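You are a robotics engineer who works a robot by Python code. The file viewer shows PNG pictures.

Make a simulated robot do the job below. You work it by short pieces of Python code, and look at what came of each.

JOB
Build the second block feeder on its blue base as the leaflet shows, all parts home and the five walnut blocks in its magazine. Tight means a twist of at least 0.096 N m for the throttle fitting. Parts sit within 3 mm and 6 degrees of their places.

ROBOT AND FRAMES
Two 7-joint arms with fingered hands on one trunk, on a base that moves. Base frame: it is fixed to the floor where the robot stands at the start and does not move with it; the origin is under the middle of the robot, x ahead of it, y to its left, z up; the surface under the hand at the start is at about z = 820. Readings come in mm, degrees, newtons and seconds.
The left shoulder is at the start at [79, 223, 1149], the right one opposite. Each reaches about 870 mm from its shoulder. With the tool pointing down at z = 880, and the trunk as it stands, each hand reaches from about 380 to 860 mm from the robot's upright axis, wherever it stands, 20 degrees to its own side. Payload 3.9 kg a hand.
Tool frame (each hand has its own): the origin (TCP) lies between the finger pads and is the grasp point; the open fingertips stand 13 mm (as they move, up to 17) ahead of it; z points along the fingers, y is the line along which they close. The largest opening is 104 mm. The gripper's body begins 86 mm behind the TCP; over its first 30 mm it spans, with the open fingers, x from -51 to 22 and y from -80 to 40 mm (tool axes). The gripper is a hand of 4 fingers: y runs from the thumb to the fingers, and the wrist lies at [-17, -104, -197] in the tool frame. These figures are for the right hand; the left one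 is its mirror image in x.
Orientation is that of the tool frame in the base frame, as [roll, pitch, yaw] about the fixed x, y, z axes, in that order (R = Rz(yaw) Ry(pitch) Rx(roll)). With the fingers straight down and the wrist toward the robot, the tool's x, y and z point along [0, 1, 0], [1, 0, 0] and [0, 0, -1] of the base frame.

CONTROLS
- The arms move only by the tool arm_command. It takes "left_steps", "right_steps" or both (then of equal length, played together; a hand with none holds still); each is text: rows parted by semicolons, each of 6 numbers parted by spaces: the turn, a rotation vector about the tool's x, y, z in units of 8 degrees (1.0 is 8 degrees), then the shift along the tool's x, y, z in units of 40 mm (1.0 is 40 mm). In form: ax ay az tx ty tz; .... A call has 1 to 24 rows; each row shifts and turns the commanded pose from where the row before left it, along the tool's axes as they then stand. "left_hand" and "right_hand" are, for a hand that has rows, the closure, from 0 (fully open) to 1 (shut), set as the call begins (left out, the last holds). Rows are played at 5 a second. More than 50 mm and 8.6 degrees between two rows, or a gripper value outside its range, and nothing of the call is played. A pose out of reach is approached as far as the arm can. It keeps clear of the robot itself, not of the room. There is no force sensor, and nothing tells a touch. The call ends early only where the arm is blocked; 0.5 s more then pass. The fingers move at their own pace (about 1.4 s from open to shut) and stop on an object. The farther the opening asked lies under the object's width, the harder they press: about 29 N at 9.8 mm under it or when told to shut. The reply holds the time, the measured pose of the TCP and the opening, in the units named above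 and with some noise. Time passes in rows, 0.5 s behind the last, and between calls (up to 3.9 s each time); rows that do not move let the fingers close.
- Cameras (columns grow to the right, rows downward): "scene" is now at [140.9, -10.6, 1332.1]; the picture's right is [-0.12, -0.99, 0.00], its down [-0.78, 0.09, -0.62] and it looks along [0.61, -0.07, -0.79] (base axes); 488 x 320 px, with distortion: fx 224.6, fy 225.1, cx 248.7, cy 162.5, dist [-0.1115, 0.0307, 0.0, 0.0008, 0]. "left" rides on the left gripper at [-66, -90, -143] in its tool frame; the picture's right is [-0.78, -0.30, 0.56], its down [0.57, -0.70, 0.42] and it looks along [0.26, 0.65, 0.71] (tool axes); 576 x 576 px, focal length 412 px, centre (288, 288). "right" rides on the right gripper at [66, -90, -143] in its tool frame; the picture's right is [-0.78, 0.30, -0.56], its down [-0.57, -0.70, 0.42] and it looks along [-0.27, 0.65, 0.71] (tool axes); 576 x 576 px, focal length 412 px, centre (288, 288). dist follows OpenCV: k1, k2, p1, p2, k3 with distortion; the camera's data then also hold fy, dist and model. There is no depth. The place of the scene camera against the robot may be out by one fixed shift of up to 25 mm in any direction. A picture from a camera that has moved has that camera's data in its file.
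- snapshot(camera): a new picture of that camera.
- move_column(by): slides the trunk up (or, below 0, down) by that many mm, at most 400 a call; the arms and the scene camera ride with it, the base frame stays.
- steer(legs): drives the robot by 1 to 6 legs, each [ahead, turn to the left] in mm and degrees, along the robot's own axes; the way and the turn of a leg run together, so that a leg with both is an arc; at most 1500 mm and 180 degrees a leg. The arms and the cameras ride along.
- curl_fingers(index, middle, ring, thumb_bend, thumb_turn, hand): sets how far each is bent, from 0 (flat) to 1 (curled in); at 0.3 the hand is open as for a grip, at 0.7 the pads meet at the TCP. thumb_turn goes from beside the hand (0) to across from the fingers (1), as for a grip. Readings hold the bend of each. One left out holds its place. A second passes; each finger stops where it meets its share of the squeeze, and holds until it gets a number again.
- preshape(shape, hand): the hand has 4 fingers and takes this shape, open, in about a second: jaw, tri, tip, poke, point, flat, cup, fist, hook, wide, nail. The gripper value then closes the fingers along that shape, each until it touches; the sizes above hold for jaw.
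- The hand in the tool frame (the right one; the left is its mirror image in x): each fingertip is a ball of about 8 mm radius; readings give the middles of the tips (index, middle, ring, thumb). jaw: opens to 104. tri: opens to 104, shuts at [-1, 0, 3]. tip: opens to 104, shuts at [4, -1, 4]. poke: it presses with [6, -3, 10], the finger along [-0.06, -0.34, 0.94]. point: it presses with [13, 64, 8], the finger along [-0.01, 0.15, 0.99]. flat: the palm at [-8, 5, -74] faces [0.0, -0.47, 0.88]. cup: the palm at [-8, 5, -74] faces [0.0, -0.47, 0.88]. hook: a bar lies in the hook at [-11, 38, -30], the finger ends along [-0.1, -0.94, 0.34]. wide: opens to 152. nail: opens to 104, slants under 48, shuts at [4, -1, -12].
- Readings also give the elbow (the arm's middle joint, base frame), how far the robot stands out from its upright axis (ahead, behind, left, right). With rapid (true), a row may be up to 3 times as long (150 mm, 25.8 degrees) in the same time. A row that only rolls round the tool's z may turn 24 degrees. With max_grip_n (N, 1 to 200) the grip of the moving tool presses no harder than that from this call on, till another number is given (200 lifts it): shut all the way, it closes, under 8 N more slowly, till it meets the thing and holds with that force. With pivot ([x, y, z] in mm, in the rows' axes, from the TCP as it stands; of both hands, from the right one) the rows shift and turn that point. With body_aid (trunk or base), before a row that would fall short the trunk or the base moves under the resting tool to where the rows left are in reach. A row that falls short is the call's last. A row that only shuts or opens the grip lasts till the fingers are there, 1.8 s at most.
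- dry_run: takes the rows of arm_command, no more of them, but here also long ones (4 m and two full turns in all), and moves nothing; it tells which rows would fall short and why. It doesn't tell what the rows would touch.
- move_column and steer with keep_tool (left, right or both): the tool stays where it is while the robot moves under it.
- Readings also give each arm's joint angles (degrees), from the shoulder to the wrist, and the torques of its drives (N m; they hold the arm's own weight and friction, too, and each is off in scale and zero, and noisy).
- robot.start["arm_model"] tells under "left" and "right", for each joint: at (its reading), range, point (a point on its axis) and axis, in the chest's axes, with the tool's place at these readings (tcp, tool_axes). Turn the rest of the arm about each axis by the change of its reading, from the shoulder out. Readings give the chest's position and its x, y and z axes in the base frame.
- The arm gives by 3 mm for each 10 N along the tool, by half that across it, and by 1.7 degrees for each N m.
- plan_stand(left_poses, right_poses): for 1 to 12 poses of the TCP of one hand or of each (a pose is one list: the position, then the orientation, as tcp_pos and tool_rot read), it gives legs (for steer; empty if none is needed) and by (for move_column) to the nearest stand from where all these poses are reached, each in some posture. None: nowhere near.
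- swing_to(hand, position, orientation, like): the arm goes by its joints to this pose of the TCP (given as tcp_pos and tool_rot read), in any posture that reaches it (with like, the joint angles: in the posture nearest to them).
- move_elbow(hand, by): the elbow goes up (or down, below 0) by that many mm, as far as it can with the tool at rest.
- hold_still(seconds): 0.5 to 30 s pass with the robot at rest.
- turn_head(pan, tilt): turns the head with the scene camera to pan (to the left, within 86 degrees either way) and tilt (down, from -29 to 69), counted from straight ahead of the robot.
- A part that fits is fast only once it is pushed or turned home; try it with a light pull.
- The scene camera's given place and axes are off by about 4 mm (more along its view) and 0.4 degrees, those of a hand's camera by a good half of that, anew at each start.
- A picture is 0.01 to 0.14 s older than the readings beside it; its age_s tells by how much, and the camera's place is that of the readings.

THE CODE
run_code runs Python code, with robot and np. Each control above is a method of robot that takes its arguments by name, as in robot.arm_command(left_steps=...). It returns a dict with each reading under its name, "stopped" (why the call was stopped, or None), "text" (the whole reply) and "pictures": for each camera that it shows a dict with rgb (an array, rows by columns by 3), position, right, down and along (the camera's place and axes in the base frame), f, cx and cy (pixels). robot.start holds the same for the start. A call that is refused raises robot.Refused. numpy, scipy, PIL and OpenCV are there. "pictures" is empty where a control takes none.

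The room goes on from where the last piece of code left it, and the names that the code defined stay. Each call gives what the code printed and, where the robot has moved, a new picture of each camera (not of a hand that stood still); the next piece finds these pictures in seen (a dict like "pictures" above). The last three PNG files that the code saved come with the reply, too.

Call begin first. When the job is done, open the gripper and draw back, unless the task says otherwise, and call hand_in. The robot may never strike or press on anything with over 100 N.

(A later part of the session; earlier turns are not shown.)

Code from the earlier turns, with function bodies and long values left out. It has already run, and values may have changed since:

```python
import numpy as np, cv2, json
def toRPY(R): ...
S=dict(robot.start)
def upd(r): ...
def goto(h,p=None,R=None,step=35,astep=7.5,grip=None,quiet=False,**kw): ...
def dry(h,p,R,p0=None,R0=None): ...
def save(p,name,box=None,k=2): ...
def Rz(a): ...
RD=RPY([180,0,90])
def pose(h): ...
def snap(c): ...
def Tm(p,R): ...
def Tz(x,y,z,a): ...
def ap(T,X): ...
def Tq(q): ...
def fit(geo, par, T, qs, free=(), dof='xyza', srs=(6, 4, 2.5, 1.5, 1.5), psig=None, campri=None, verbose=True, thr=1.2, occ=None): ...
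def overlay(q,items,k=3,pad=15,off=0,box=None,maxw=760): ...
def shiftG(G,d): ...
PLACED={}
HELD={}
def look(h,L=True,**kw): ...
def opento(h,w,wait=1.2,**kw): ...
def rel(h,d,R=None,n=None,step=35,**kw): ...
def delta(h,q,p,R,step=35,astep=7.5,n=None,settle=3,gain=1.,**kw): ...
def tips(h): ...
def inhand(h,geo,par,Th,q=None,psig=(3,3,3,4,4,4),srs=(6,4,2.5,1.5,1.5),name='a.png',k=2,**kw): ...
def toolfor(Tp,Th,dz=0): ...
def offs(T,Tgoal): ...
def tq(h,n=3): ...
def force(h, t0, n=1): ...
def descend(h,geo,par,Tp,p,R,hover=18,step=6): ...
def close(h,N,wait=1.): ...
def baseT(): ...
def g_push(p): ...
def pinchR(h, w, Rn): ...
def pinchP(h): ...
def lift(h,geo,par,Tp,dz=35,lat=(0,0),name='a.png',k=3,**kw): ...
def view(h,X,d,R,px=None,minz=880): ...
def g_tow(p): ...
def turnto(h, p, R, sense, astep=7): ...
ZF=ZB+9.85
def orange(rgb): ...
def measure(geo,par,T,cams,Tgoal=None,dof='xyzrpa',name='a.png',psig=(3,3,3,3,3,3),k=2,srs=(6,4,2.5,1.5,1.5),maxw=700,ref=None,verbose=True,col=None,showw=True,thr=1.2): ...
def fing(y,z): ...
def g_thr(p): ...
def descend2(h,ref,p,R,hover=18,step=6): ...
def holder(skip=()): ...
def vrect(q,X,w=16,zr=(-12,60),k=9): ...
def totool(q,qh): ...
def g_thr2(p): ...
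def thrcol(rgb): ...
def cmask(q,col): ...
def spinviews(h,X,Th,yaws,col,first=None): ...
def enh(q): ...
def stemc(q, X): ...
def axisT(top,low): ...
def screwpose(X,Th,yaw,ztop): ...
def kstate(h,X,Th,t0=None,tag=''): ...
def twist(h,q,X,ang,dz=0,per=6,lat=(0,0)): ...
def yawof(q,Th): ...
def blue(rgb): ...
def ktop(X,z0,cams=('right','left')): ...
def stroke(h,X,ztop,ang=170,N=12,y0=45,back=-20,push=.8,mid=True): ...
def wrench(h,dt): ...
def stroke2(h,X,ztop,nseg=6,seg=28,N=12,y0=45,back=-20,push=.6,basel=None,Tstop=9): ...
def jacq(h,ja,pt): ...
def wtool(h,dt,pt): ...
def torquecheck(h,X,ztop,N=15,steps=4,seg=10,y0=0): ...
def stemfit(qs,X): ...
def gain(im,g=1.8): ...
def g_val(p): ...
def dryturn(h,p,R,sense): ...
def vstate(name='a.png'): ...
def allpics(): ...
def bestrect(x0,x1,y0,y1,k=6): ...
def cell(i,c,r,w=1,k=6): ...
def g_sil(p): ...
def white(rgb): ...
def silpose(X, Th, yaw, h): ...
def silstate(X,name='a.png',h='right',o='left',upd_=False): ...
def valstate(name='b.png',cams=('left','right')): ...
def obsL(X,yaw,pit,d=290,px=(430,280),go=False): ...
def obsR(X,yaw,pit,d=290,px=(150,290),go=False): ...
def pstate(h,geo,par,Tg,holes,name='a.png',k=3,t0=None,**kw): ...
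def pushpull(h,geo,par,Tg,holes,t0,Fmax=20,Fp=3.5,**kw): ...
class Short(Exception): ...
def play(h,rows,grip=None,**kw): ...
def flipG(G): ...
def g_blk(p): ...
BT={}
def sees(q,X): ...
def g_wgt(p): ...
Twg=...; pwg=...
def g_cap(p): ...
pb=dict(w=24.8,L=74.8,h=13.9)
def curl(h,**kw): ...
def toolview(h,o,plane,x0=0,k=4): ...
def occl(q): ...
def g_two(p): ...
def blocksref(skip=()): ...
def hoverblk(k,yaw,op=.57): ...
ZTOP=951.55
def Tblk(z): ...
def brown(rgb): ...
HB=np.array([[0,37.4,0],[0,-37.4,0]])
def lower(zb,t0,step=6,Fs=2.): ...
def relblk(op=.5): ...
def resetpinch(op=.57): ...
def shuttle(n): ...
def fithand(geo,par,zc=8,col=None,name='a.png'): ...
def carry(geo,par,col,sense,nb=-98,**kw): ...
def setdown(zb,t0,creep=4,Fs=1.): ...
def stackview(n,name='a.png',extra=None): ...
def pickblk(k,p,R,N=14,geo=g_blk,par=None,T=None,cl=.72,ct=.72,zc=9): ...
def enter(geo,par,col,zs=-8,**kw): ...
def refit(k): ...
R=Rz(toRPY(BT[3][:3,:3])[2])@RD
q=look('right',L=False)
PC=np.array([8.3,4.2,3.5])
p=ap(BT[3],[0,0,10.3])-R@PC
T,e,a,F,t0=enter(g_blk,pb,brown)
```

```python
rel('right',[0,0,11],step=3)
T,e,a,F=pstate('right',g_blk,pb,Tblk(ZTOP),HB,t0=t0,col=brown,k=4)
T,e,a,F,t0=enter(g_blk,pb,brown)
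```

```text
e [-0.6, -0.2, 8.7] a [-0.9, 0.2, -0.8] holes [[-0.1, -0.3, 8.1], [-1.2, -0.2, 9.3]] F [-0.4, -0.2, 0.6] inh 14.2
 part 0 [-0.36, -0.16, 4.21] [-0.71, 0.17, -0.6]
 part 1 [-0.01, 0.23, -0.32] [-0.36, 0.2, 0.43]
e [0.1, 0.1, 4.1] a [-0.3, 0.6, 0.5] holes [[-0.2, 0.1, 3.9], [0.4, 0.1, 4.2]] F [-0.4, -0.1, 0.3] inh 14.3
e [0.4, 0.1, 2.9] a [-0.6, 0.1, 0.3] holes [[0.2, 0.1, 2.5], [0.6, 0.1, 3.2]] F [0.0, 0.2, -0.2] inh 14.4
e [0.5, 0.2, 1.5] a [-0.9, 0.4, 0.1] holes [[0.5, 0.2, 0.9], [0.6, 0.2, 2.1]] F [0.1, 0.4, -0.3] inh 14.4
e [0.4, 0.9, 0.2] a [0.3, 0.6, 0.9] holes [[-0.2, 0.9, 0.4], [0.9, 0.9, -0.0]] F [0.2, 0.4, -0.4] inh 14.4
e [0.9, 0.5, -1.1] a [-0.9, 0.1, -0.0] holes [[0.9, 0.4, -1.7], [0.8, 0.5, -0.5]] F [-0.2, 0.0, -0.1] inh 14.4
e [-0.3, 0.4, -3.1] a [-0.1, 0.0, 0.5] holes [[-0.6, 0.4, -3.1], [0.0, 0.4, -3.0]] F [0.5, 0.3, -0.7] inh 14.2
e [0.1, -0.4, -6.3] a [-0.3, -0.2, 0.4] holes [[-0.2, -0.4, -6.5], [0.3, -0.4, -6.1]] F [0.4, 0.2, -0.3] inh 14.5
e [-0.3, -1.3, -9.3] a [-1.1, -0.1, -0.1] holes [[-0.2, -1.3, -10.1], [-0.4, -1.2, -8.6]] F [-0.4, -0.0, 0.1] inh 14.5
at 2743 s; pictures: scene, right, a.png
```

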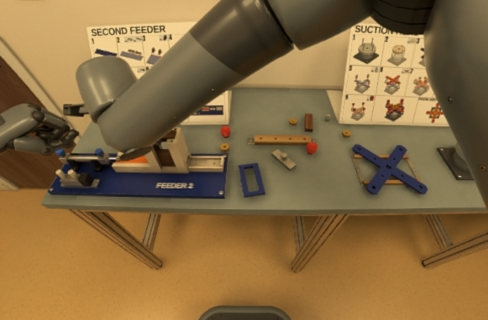

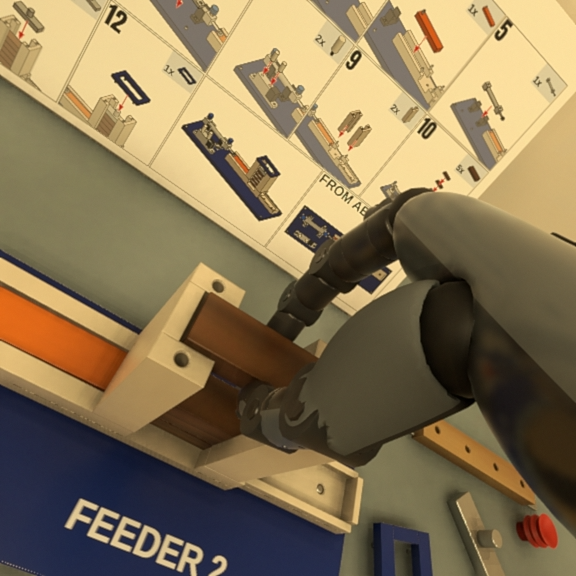

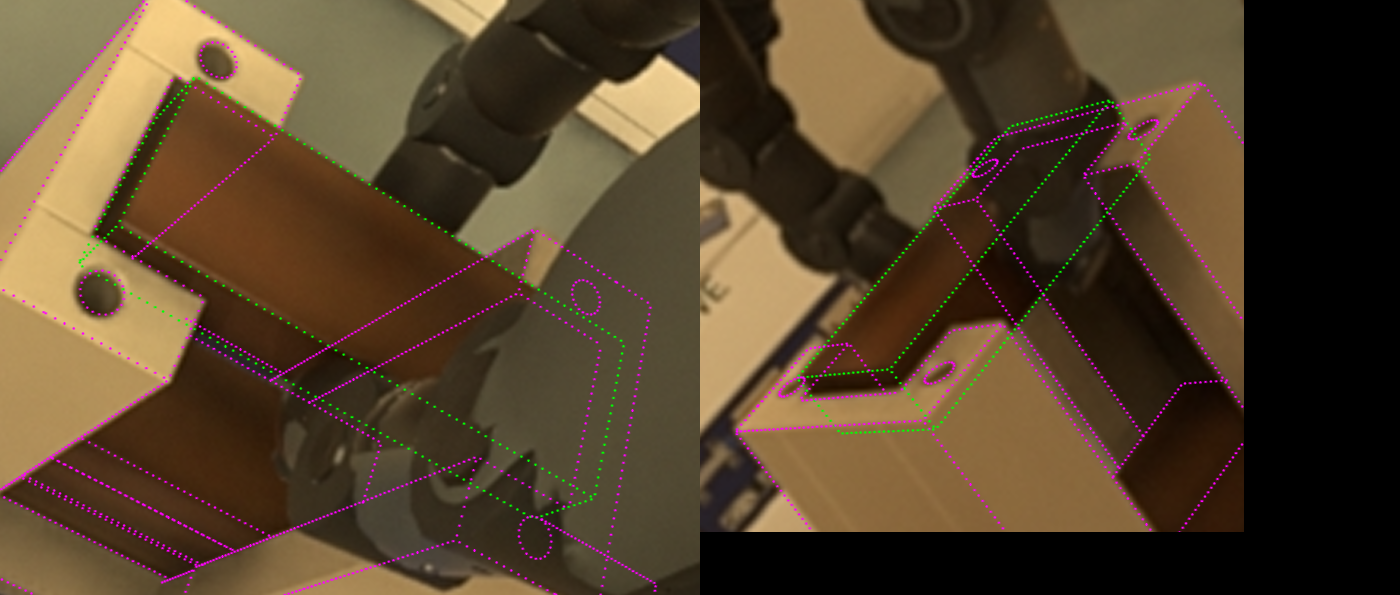

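```python
T=setdown(892.5,t0,creep=5);relblk();stackview(4,'b.png')
PLACED['b4']=shiftG(g_blk(pb),[-.2,-66.2,ZF+45])
goto('right',[400,430,1020],RD,quiet=True)
resetpinch()
shuttle(0)
turnto('right',[560,230,1020],Rz(-98)@RD,-1)
PC=np.array([8.3,-4.5,3.5]);tips('right')
p,R=hoverblk(4,-98);refit(4)
R=Rz(toRPY(BT[4][:3,:3])[2])@RD;p=ap(BT[4],[0,0,10.3])-R@PC
print(ap(Tm(p,R),[[-11,115,-11],[-40,105,-15],[8,-39,10],[8,37,10]]).round())
```

```text
z 942.3 tcp 956.6 [-0.7, -0.4] [-0.2, -0.0, -0.3]
 z 934.3 tcp 948.6 [0.2, -0.6] [-0.6, -0.5, 0.5]
 z 926.6 tcp 940.9 [0.8, 0.9] [-0.3, -0.4, 0.2]
 z 918.6 tcp 933.0 [0.6, 0.1] [-0.7, -0.5, 0.0]
 z 909.7 tcp 924.0 [-0.2, 0.1] [-0.9, -0.6, 0.6]
 z 902.0 tcp 916.3 [0.5, -0.5] [-0.9, -0.6, 0.3]
 z 893.5 tcp 907.9 [-0.2, 0.2] [-1.0, -0.9, 0.8]
 z 892.8 tcp 907.1 [-0.1, 0.6] [-0.5, -0.9, -0.0]
[ 0.4  0.3 -0.3] [419.7 594.2 891.5] 905.8
[ 0.  -0.4 -0.9] [419.8 593.5 890.6] 904.9
[ 0.3 -0.1 -2.7] [419.8 593.8 890.3] 904.6
{'index': 0.5, 'thumb_bend': 0.5} -> [[10.0, 32.8, 4.1], [-10.0, 105.2, -19.5], [-39.0, 96.7, -23.0], [8.2, -34.6, 3.3]] [0.5, 0.0, 0.0, 0.4, 0.94] w 53.5
right w 54.0 [[10.0, 32.8, 4.1], [-10.0, 105.2, -19.5], [-39.0, 96.7, -23.0], [8.8, -36.7, 3.5]] [0.5, 0.0, 0.0, 0.41, 0.94]
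top block (array([-0.5,  0.1,  3.1]), array([-0.7, -0.1,  0.3]))
{'index': 0.57, 'thumb_bend': 0.57} -> [[9.0, 26.5, 4.1], [-10.0, 105.2, -19.5], [-39.0, 96.7, -23.0], [7.3, -28.1, 3.1]] [0.56, 0.0, 0.0, 0.42, 0.95] w 39.3
base [ -1.5 400.6  -0.2]
right turned -98 [-0.6 -0.5  0.7] [ 0.2 -0.2  0.2] [124.2, 47.2, -117.2, 100.8, 112.4, -96.6, 158.1]
right w 39.9 [[9.0, 26.5, 4.1], [-10.0, 105.2, -19.5], [-39.0, 96.7, -23.0], [8.6, -28.8, 2.8]] [0.56, 0.0, 0.0, 0.41, 0.95]
every row is in reach
right fingertips at the last pose, as 
{'index': 0.57, 'thumb_bend': 0.57} -> [[9.0, 26.5, 4.1], [-10.0, 105.2, -19.5], [-39.0, 96.7, -23.0], [8.9, -29.8, 2.8]] [0.56, 0.0, 0.0, 0.4, 0.95] w 41.0
[ 0.6 -0.2 -0. ] [ 0.4 -1.5 30.6]
fit n [78] inl 0.82 med 0.11 pos [603.48, 188.97, 820.22] rpy [0.0, 0.0, -98.4] sd [0.11, 0.06, 0.16] {} 
moved [-0.1 -0.7  0. ] [0.  0.  0.1]
[[567.  74. 845.]
 [540.  88. 849.]
 [608. 223. 824.]
 [597. 148. 824.]]
at 2775 s; pictures: scene, right, left, b.png, a.png
```

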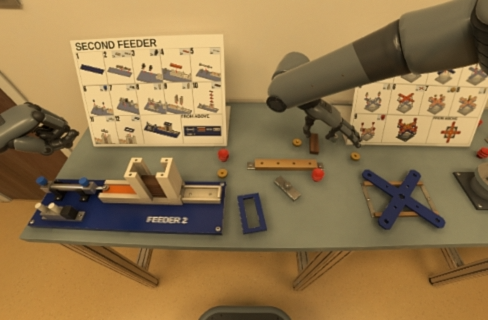

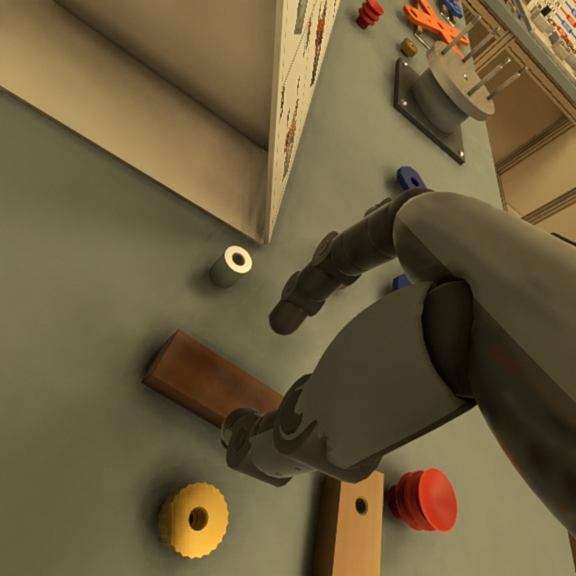

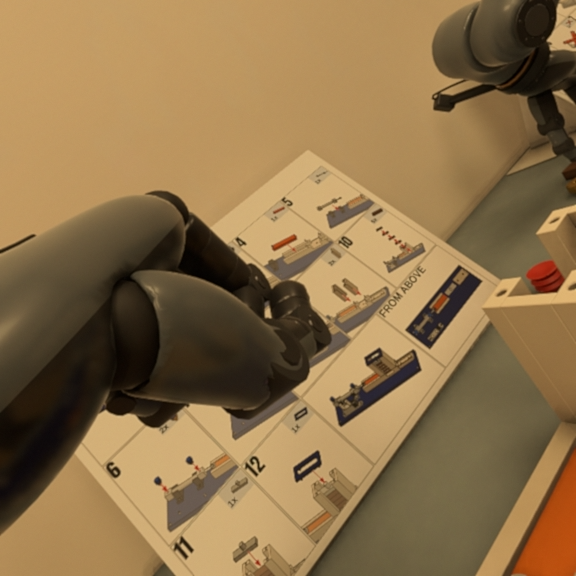

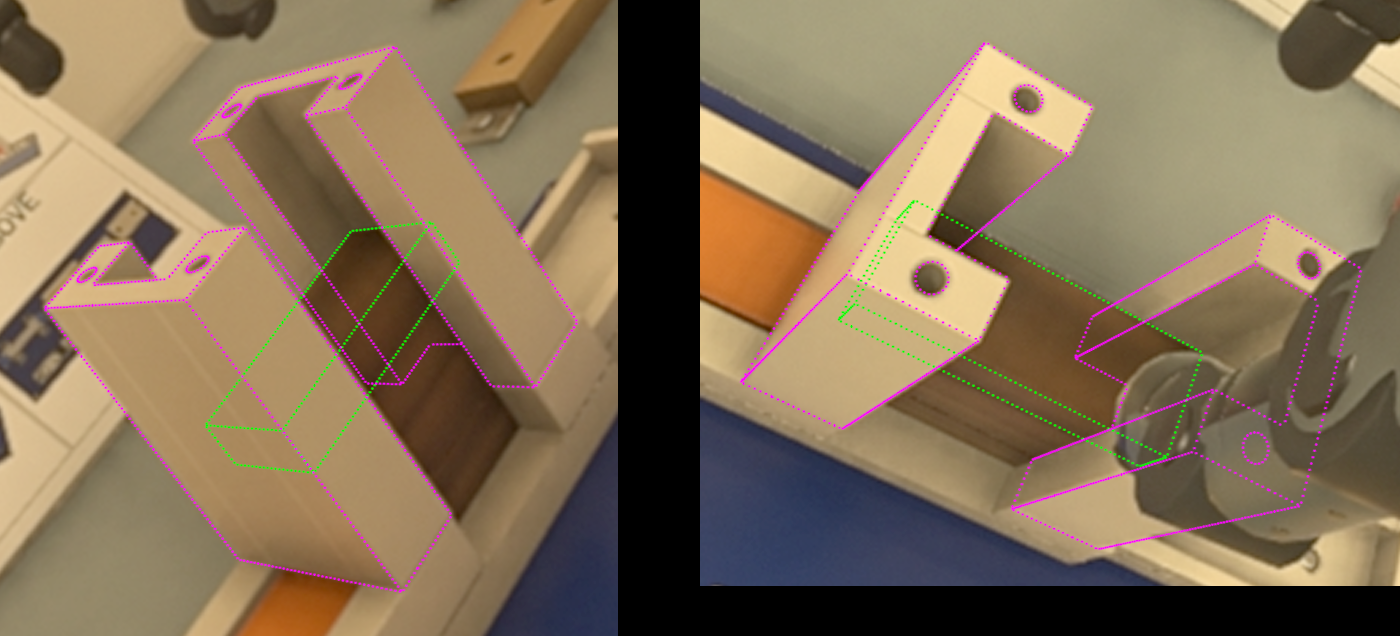

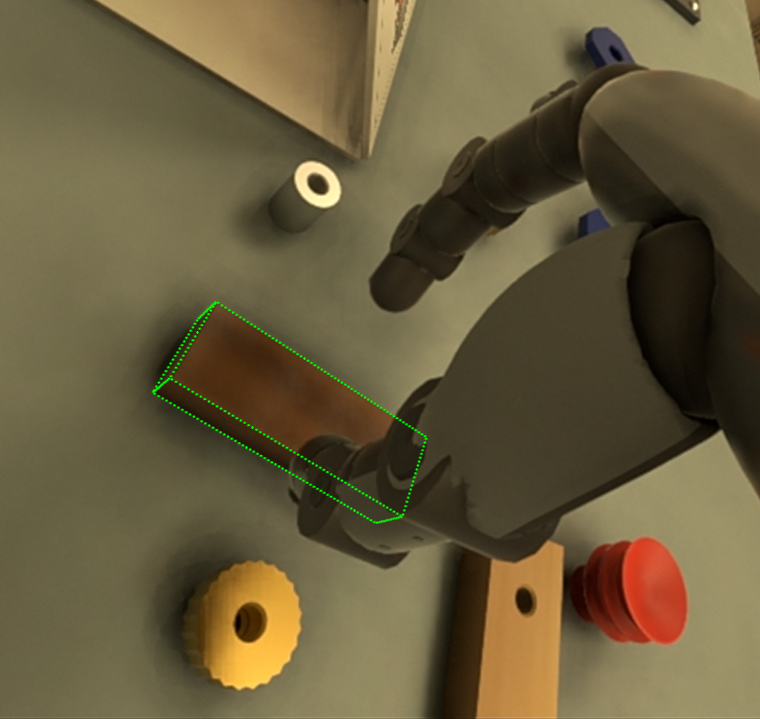

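```python
Th=pickblk(4,p,R,ct=.655,cl=.74)
assert abs(S['right_grip_width']-22)<3
T=carry(g_blk,pb,brown,+1)
T,e,a,F,t0=enter(g_blk,pb,brown)
```

```text
servo end 3 [595.9, 185.8, 849.7] [1.31, 0.08, -0.37] [0.15, 0.19, 0.2]
 at [ 1.4 -0.6  7.3] [-0.3 -0.1  0.4]
 at [0.2 0.5 4.3] [-0.2  0.   0. ]
 at [-0.9  0.5  0.3] [-0.2 -0.2  0.2]
{'index': 0.74, 'thumb_bend': 0.655} -> [[8.2, 18.7, 5.0], [-10.0, 105.2, -19.5], [-39.0, 96.7, -23.0], [6.9, -17.9, 3.1]] [0.61, 0.0, 0.0, 0.45, 0.96] w 22.1
right w 22.1 [[8.2, 18.7, 5.0], [-10.0, 105.2, -19.5], [-39.0, 96.7, -23.0], [6.9, -17.9, 3.1]] [0.61, 0.0, 0.0, 0.46, 0.96]
right w 22.1 [[8.4, 19.6, 4.3], [-10.0, 105.2, -19.5], [-39.0, 96.7, -23.0], [6.9, -17.9, 3.1]] [0.61, 0.0, 0.0, 0.46, 0.96]
in hand 55 [ 9.   2.4 15.7] [1.8 1.2 2.4]
base [-92.1 403.2   0.1]
right turned 95 [0.4 1.4 1.3] [ 0.  -0.   0.1] [126.0, 46.0, -110.4, 124.4, 73.6, -63.6, 110.7]
right w 22.0 [[8.4, 19.6, 4.3], [-10.0, 105.2, -19.5], [-39.0, 96.7, -23.0], [7.2, -16.5, 2.4]] [0.61, 0.0, 0.0, 0.46, 0.96]
fit n [49, 84] inl 0.86 med 0.18 pos [419.7, 594.35, 977.22] rpy [-1.41, -0.1, -1.18] sd [0.29, 0.24, 0.25, 0.24, 0.34, 0.29] {} off 0.1
 off goal [0.1, 0.64, 25.67] [-1.41, -0.09, -0.63] cam shifts [[-0.1, 0.4, -0.3], [0.7, 0.5, 0.1]]
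 part 0 [0.02, 0.58, 21.24] [-1.5, -0.18, -0.8]
 part 1 [0.3, -0.89, 0.24] [-0.41, 0.06, -0.58]
 part 2 [0.03, -0.44, -0.16] [0.17, 0.38, 0.28]
 part 3 [0.27, -0.51, -0.16] [-0.09, -0.07, 0.23]
 part 4 [-0.07, -0.01, 0.0] [-0.03, 0.19, 0.15]
e [-0.2, -0.0, 4.7] a [-0.3, -0.2, -0.0] holes [[-0.2, -0.0, 4.5], [-0.2, -0.0, 4.9]] F [0.3, 0.1, -0.2] inh 15.5
e [-0.5, 1.2, 4.0] a [-1.9, -0.2, -1.2] holes [[0.2, 1.2, 2.7], [-1.3, 1.3, 5.2]] F [0.8, 0.4, -0.7] inh 14.9
e [-0.5, 0.8, 2.5] a [-1.5, -0.4, -1.1] holes [[0.2, 0.8, 1.5], [-1.2, 0.8, 3.5]] F [0.7, 0.4, -0.7] inh 15.0
e [-0.3, 0.7, 1.0] a [-0.5, 0.2, -0.2] holes [[-0.2, 0.7, 0.7], [-0.4, 0.7, 1.3]] F [0.6, 0.3, -0.5] inh 14.8
e [-0.2, 0.3, -0.4] a [-2.5, 0.1, -0.4] holes [[0.1, 0.2, -2.1], [-0.4, 0.3, 1.2]] F [0.7, 0.3, -0.8] inh 14.9
at 2806 s; pictures: scene, right, left, a.png
```

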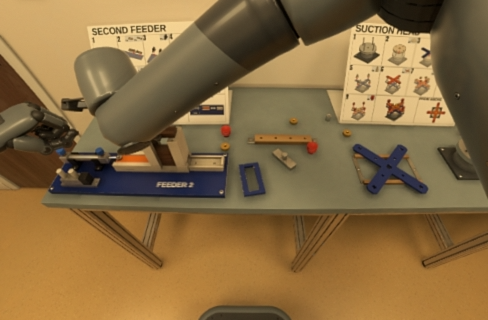

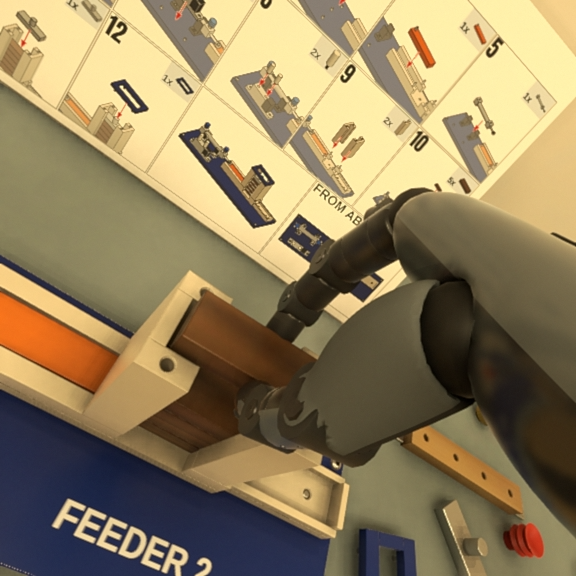

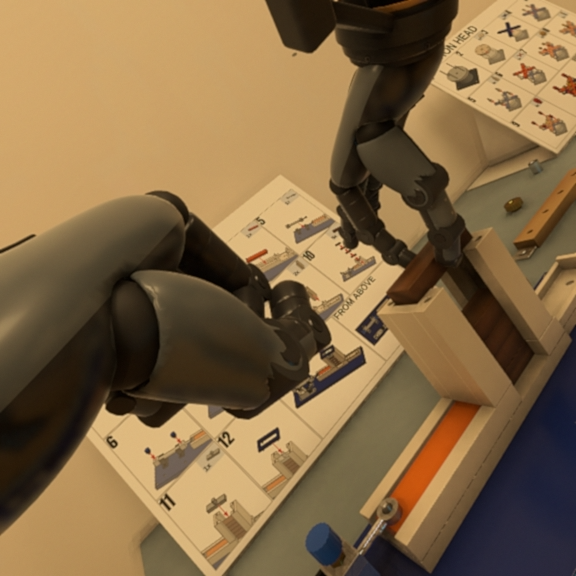

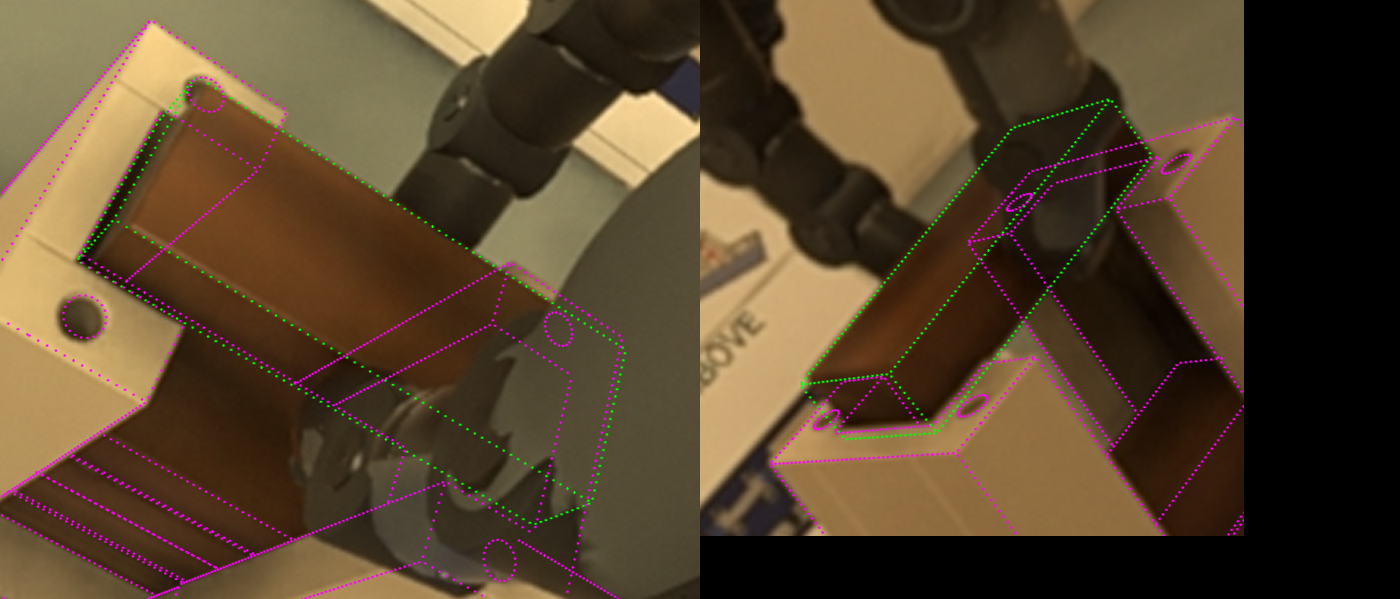

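```python
rel('right',[0,0,9],step=3)
HELD['right']=(g_blk(pb),HELD['right'][1]@Tz(0,-1.2,0,0))
T,e,a,F=pstate('right',g_blk,pb,Tblk(ZTOP),HB,t0=t0,col=brown,k=4)
T,e,a,F=pstate('right',g_blk,pb,Tblk(ZTOP),HB,t0=t0,col=brown,k=5,maxw=900)
```

```text
e [-0.3, -0.5, 8.0] a [-0.3, -0.0, -0.0] holes [[-0.3, -0.5, 7.8], [-0.4, -0.5, 8.2]] F [-0.1, -0.1, -0.1] inh 15.2
e [-0.2, -0.4, 7.8] a [-0.1, -0.0, 0.3] holes [[-0.4, -0.4, 7.8], [0.0, -0.4, 7.9]] F [0.1, 0.2, -0.4] inh 15.3
at 2808 s; pictures: scene, right, a.png
```

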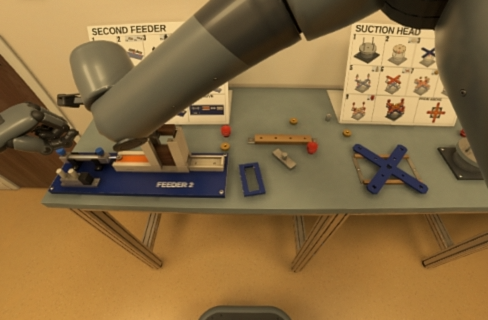

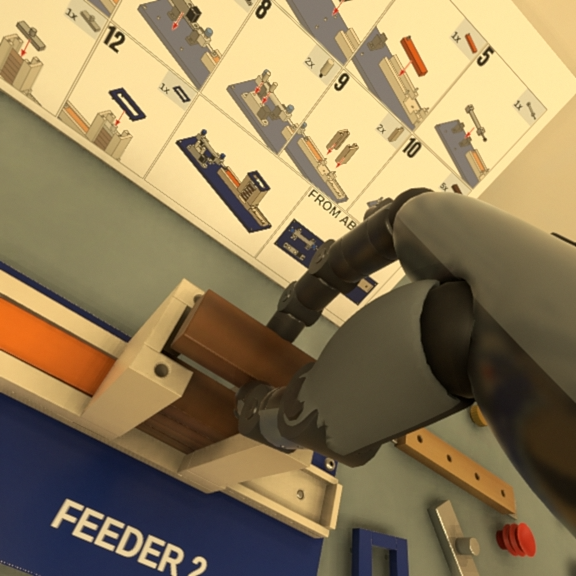

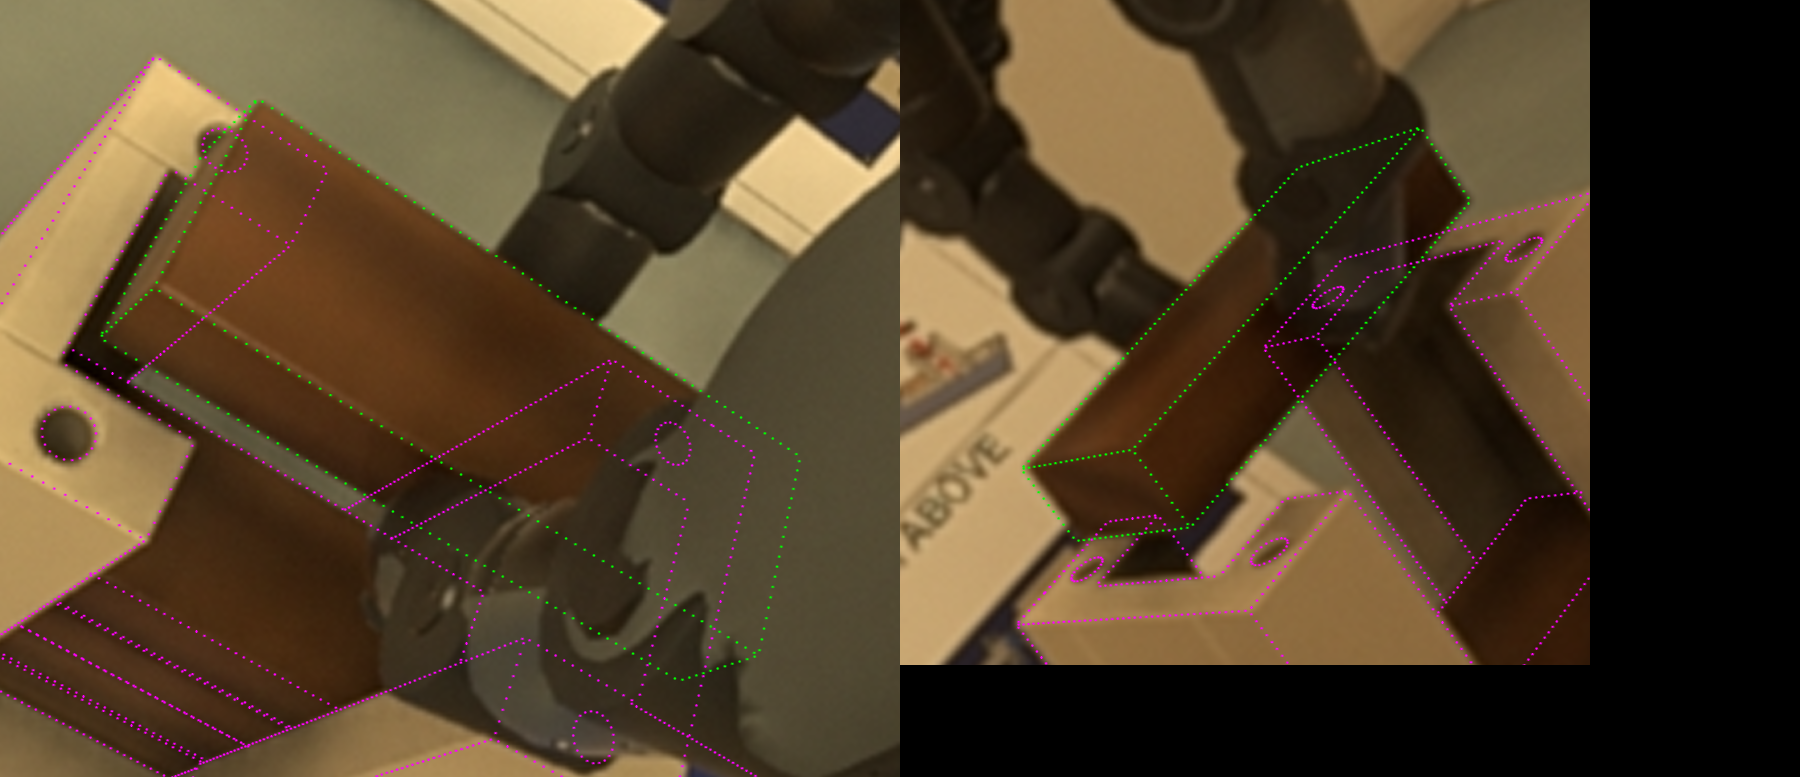

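```python
def enter2(geo,par,col,by=.15,zs=-8,**kw):
    Tg=Tblk(ZTOP)@Tz(0,by,0,0);Th=HELD['right'][1].copy();t0=tq('right',3)
    for i in range(16):
        q=look('right');T=Tq(q)@Th;e=T[:3,3]-Tg[:3,3];F=force('right',t0,2);print(e.round(2).tolist(),F.round(1).tolist())
        if F[2]<-1.5 or e[2]<zs: break
        dz=-2.5 if e[2]>4.5 or e[2]<-1 else (-2. if abs(e[:2]).max()<.5 else (-.3 if e[2]>1.5 else -1))
        delta('right',q,q['tcp']+[-.45*e[0]*(abs(e[0])>.2),-.45*e[1]*(abs(e[1])>.2),dz],q['R'],step=2)
    T,e,a,F=pstate('right',geo,par,Tg,HB,t0=t0,col=col,k=4,**kw);HELD['right']=(geo(par),Th)
    return T,e,a,F,t0
T,e,a,F,t0=enter2(g_blk,pb,brown)
```

```text
[-0.27, -0.52, 7.7] [0.2, 0.0, -0.0]
[0.73, -0.17, 5.57] [0.0, -0.3, 0.3]
[1.06, -1.38, 2.75] [0.0, -0.1, -0.0]
[0.18, -1.15, 2.61] [0.3, 0.1, -0.4]
[-0.72, 0.05, 2.32] [0.3, -0.0, -0.2]
[-0.68, 0.07, 2.37] [0.2, 0.0, -0.3]
[0.42, 0.27, 2.1] [0.2, -0.1, -0.2]
[-0.3, 0.64, -0.45] [-0.0, -0.2, -0.0]
[-0.19, -0.12, -1.58] [0.1, -0.2, 0.0]
[0.15, 0.26, -3.55] [0.0, -0.2, -0.0]
[0.26, -0.38, -6.26] [-0.2, -0.3, 0.2]
[0.62, -0.94, -8.7] [-0.1, -0.2, -0.1]
e [0.1, -1.4, -8.2] a [-0.7, 0.0, -0.4] holes [[0.3, -1.4, -8.7], [-0.1, -1.4, -7.7]] F [-0.1, -0.2, -0.1] inh 14.8
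at 2827 s; pictures: scene, right, a.png
```

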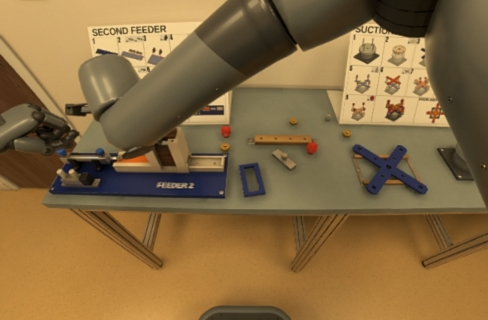

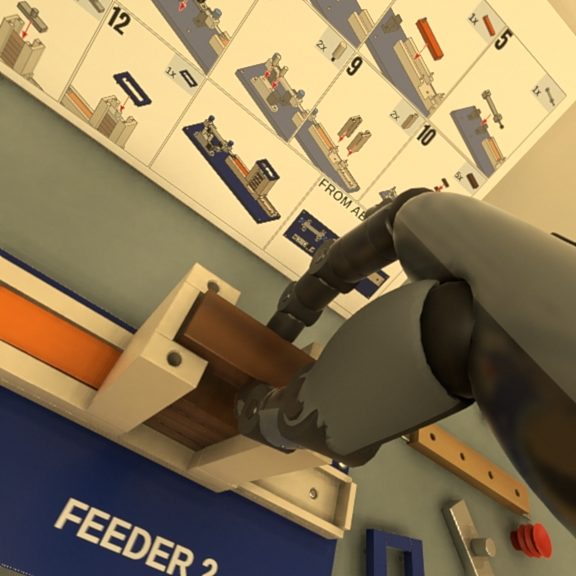

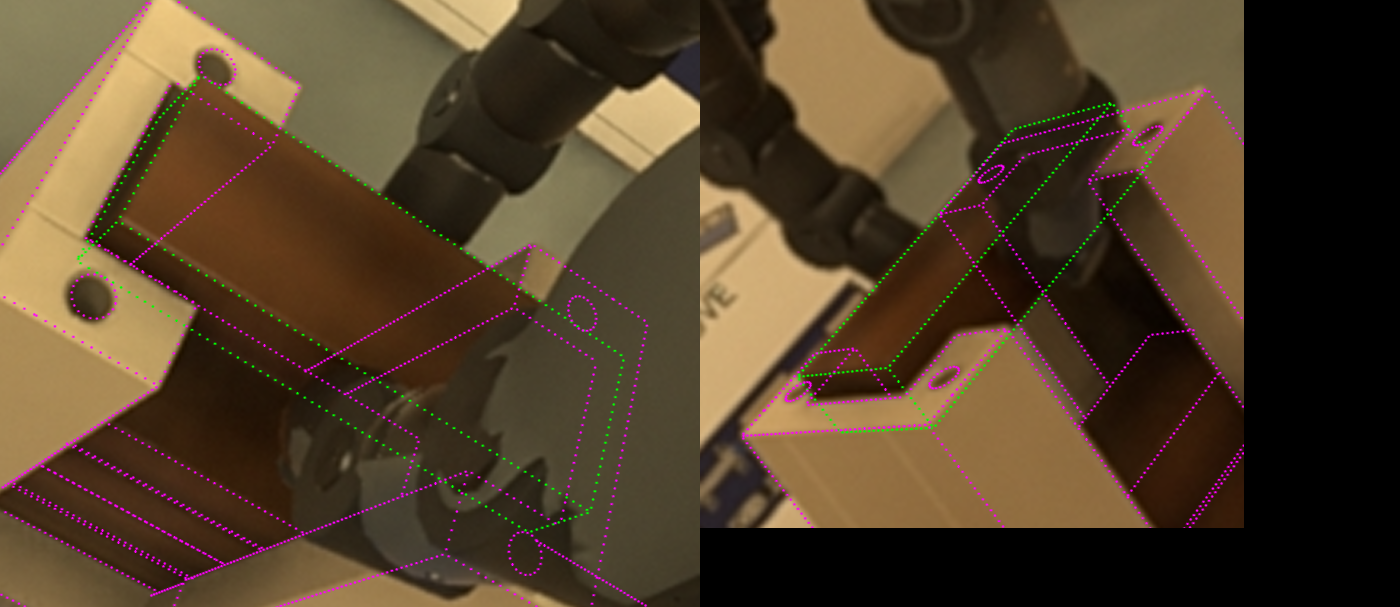

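```python
T=setdown(907.5,t0,creep=5);relblk();stackview(5,'b.png')
PLACED['b5']=shiftG(g_blk(pb),[-.2,-66.2,ZF+60])
goto('right',[400,400,1020],RD,quiet=True)
upd(robot.preshape(shape='tri',hand='right'));opento('right',32,3.);tips('right')
R=Rz(toRPY(Twg[:3,:3])[2])@RD;p=ap(Twg,[0,0,27.1-6])-R@np.array([-1.6,.3,3.5])
print(p,dry('right',p,R)[:80])
goto('right',p+[0,0,130],R,quiet=True);goto('right',p+[0,0,35],R,quiet=True)
q=look('right',ref=(g_wgt(pwg),Twg),sig=.8);print(q['d']);tips('right')
save(overlay(q,[(g_wgt(pwg),Twg)],k=2,box=(50,150,500,576)),'a.png',k=1)
```

```text
z 942.9 tcp 958.2 [0.6, -0.8] [0.0, -0.2, -0.1]
 z 934.9 tcp 950.2 [-0.7, -0.7] [-0.3, -0.3, -0.0]
 z 927.0 tcp 942.3 [-0.2, -0.0] [-0.7, -0.6, 0.6]
 z 919.0 tcp 934.3 [0.5, 0.1] [-0.3, -0.1, -0.2]
 z 909.6 tcp 924.9 [-0.3, 0.4] [0.2, -0.5, -0.3]
 z 907.9 tcp 923.2 [0.2, 0.1] [-0.3, -0.5, -0.2]
[ 0.2  0.2 -0.5] [419.  594.4 906.5] 921.8
[ 0.4 -0.1 -1. ] [419.2 593.9 905.5] 920.8
{'index': 0.5, 'thumb_bend': 0.5} -> [[10.4, 32.9, 4.2], [-10.0, 105.2, -19.5], [-39.0, 96.7, -23.0], [8.9, -34.9, 2.3]] [0.5, 0.0, 0.0, 0.4, 0.94] w 52.9
right w 53.7 [[10.4, 32.9, 4.2], [-10.0, 105.2, -19.5], [-39.0, 96.7, -23.0], [8.2, -34.2, 2.4]] [0.5, 0.0, 0.0, 0.42, 0.94]
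top block (array([-0.6,  0.2,  4.1]), array([-0.5, -0.1, -0.1]))
right w 32.3 [[8.5, 23.5, 3.5], [-11.9, 24.3, 4.4], [-29.4, -7.3, -53.8], [0.3, -24.2, 2.8]] [0.58, 0.58, 0.95, 0.58, 1.0]
[448.9 287.6 844.7] every row is in reach
right fingertips at the last pose, as now bent (base frame
[ 0.4 -0.1 -0.1]
right w 32.5 [[8.5, 23.5, 3.5], [-11.9, 24.3, 4.4], [-29.4, -7.3, -53.8], [0.3, -24.2, 2.8]] [0.58, 0.58, 0.95, 0.58, 1.0]
at 2855 s; pictures: scene, right, b.png, a.png
```

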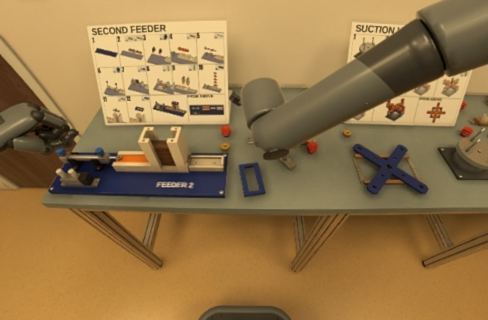

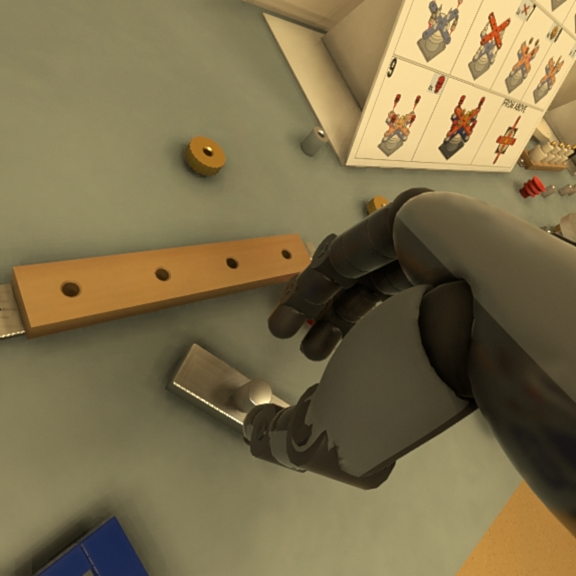

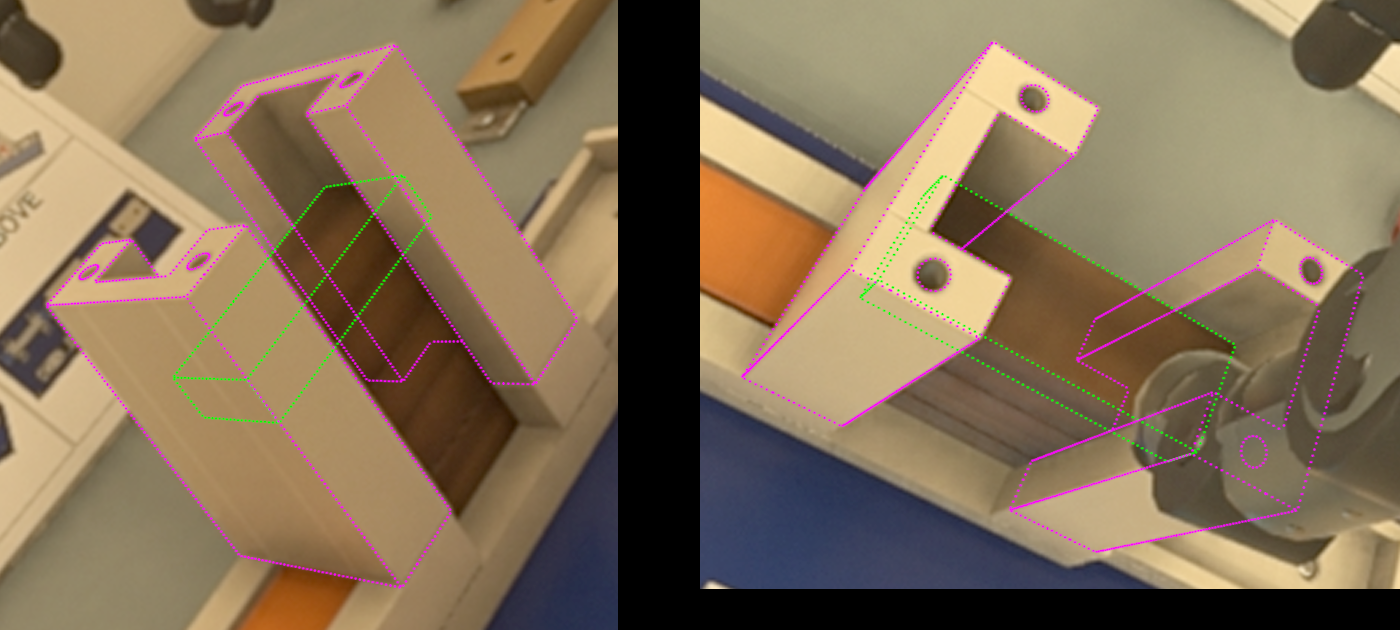

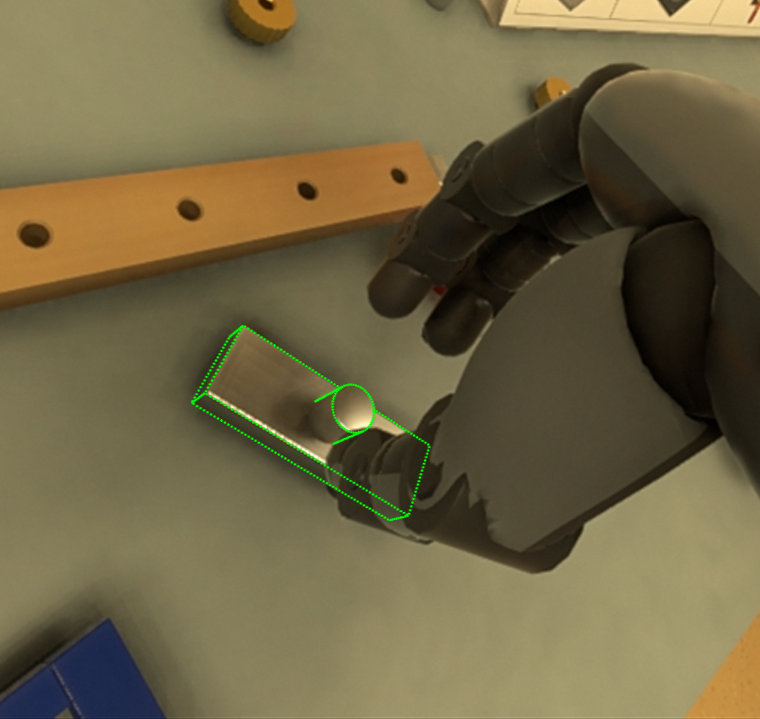

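```python
q=descend('right',g_wgt,pwg,Twg,p,R,hover=16)
e=q['tcp']-p
if abs(e[:2]).max()>.6: delta('right',q,p,R,gain=.8)
close('right',20)
Th=lift('right',g_wgt,pwg,Twg,dz=20,k=4);print(toRPY(RD@Th[:3,:3]))
for i in range(3):
    upd(robot.hold_still(seconds=1.5));Th=inhand('right',g_wgt,pwg,Th,k=4);print(toRPY(RD@Th[:3,:3]))
```

```text
servo end 3 [449.3, 286.7, 860.6] [0.34, -0.86, -0.03] [0.07, -0.05, 0.0]
 at [-0.1 -0.2  0.7] F [-0.8  0.1  0.8]
right w 6.1 [[7.4, 9.2, 4.4], [-10.3, 7.2, 2.8], [-30.4, -6.0, -63.2], [-0.4, -13.0, 2.1]] [0.69, 0.7, 1.0, 0.66, 1.0]
 moved by grip [ 0.7 -0.5  0.1] [-0.2  0.6  2.8]
fit n [51] inl 0.96 med 0.07 pos [447.71, 287.27, 841.2] rpy [-0.6, 7.42, -47.77] sd [0.25, 0.5, 1.03, 0.52, 0.63, 0.37] {} 
 in hand [-1.52, -1.49, 23.23] change [-2.16, 0.2, 1.85] [-0.38, 6.71, 0.03]
right w 5.6 [[7.8, 8.5, 4.0], [-10.3, 7.2, 2.8], [-30.1, -3.9, -63.8], [-0.1, -12.1, 1.8]] [0.7, 0.7, 1.0, 0.66, 1.0]
[-0.7  7.3  2.8]
fit n [51] inl 0.96 med 0.09 pos [447.55, 287.6, 841.69] rpy [-0.78, 7.73, -47.75] sd [0.24, 0.48, 0.99, 0.52, 0.61, 0.37] {} 
 in hand [-1.43, -1.81, 22.61] change [-0.39, 0.1, 0.58] [-0.13, 0.31, 0.03]
[-0.8  7.6  2.8]
fit n [50] inl 0.98 med 0.10 pos [447.73, 287.81, 841.84] rpy [-0.31, 7.73, -48.42] sd [0.25, 0.47, 0.97, 0.53, 0.62, 0.38] {} 
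 in hand [-1.13, -1.9, 22.46] change [-0.1, 0.3, 0.15] [0.56, 0.0, -0.66]
[-0.4  7.6  2.2]
fit n [50] inl 0.94 med 0.07 pos [447.68, 288.08, 842.25] rpy [-0.34, 7.69, -48.87] sd [0.24, 0.47, 0.96, 0.51, 0.62, 0.38] {} 
 in hand [-1.01, -2.14, 22.05] change [-0.29, 0.13, 0.38] [0.03, -0.03, -0.45]
[-0.4  7.6  1.7]
at 2868 s; pictures: scene, right, a.png
```

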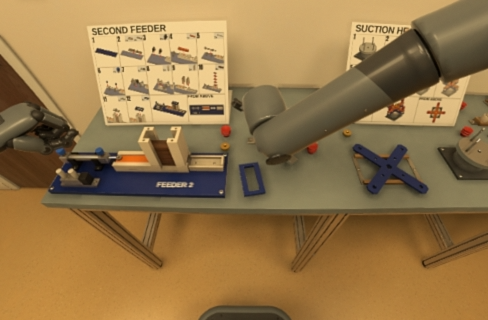

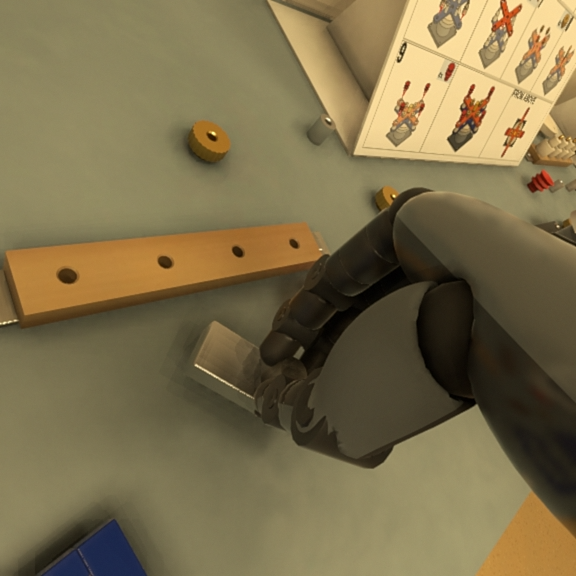

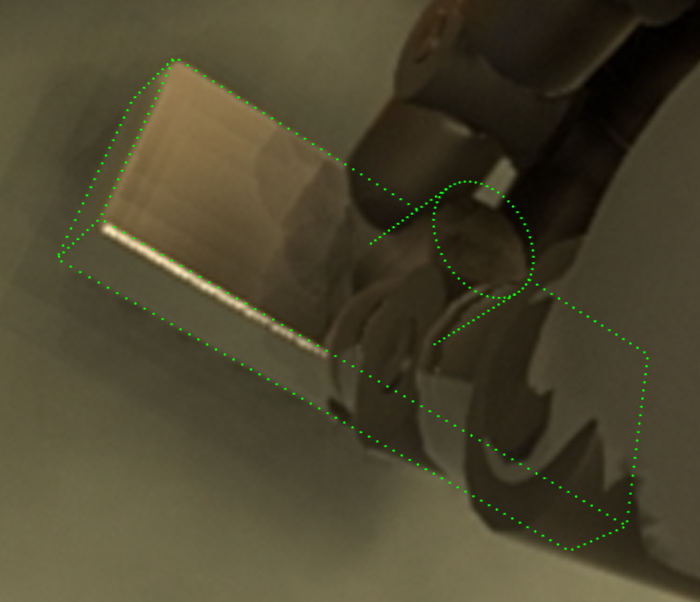

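```python
print(np.round(HELD['right'][1],3));print(pose('right'),baseT())
q=snap('right');save(overlay(q,[(g_wgt(pwg),Tq(q)@HELD['right'][1])],k=2,maxw=900),'a.png',k=1)
```

```text
[[ 0.   1.   0.  -1. ]
 [ 1.  -0.   0.1 -2.1]
 [ 0.1  0.  -1.  22. ]
 [ 0.   0.   0.   1. ]]
(array([449.8, 287. , 864.3]), array([[ 0.8,  0.6, -0. ],
       [ 0.6, -0.8,  0. ],
       [ 0. , -0. , -1. ]])) [-92.  403.2   0.1]
at 2868 s; pictures: a.png
```

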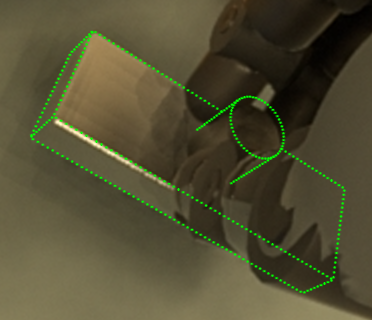

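```python
print(HELD['right'][1].round(3).tolist())
p,R=toolfor(Tblk(ZTOP+25),HELD['right'][1]);print(p,toRPY(R),toRPY(pose('right')[1]))
T=carry(g_wgt,pwg,None,+1)
```

```text
[[0.03, 0.999, 0.011, -1.005], [0.991, -0.031, 0.132, -2.141], [0.132, 0.007, -0.991, 22.046], [0.0, 0.0, 0.0, 1.0]]
[418.8 594.5 998.7] [172.4  -0.6  87.7] [-179.9   -0.1   39.4]
right turned 48 [-2.5  1.4 -2.3] [0.2 0.1 0.2] [126.1, 47.5, -113.0, 129.4, 62.2, -63.7, 119.6]
right w 5.3 [[6.5, 8.1, 3.1], [-10.3, 7.2, 2.8], [-30.1, -3.9, -63.8], [-1.1, -11.6, 2.0]] [0.7, 0.7, 1.0, 0.66, 1.0]
fit n [52, 101] inl 0.76 med 0.26 pos [422.82, 594.87, 972.7] rpy [1.36, -4.16, -0.26] sd [0.39, 0.24, 0.28, 0.19, 0.47, 0.36] {} off 0.1
 off goal [3.22, 1.19, 21.15] [1.37, -4.16, 0.34] cam shifts [[0.4, 0.1, -0.0], [1.0, 0.5, -0.3]]
at 2875 s; pictures: scene, right, a.png
```

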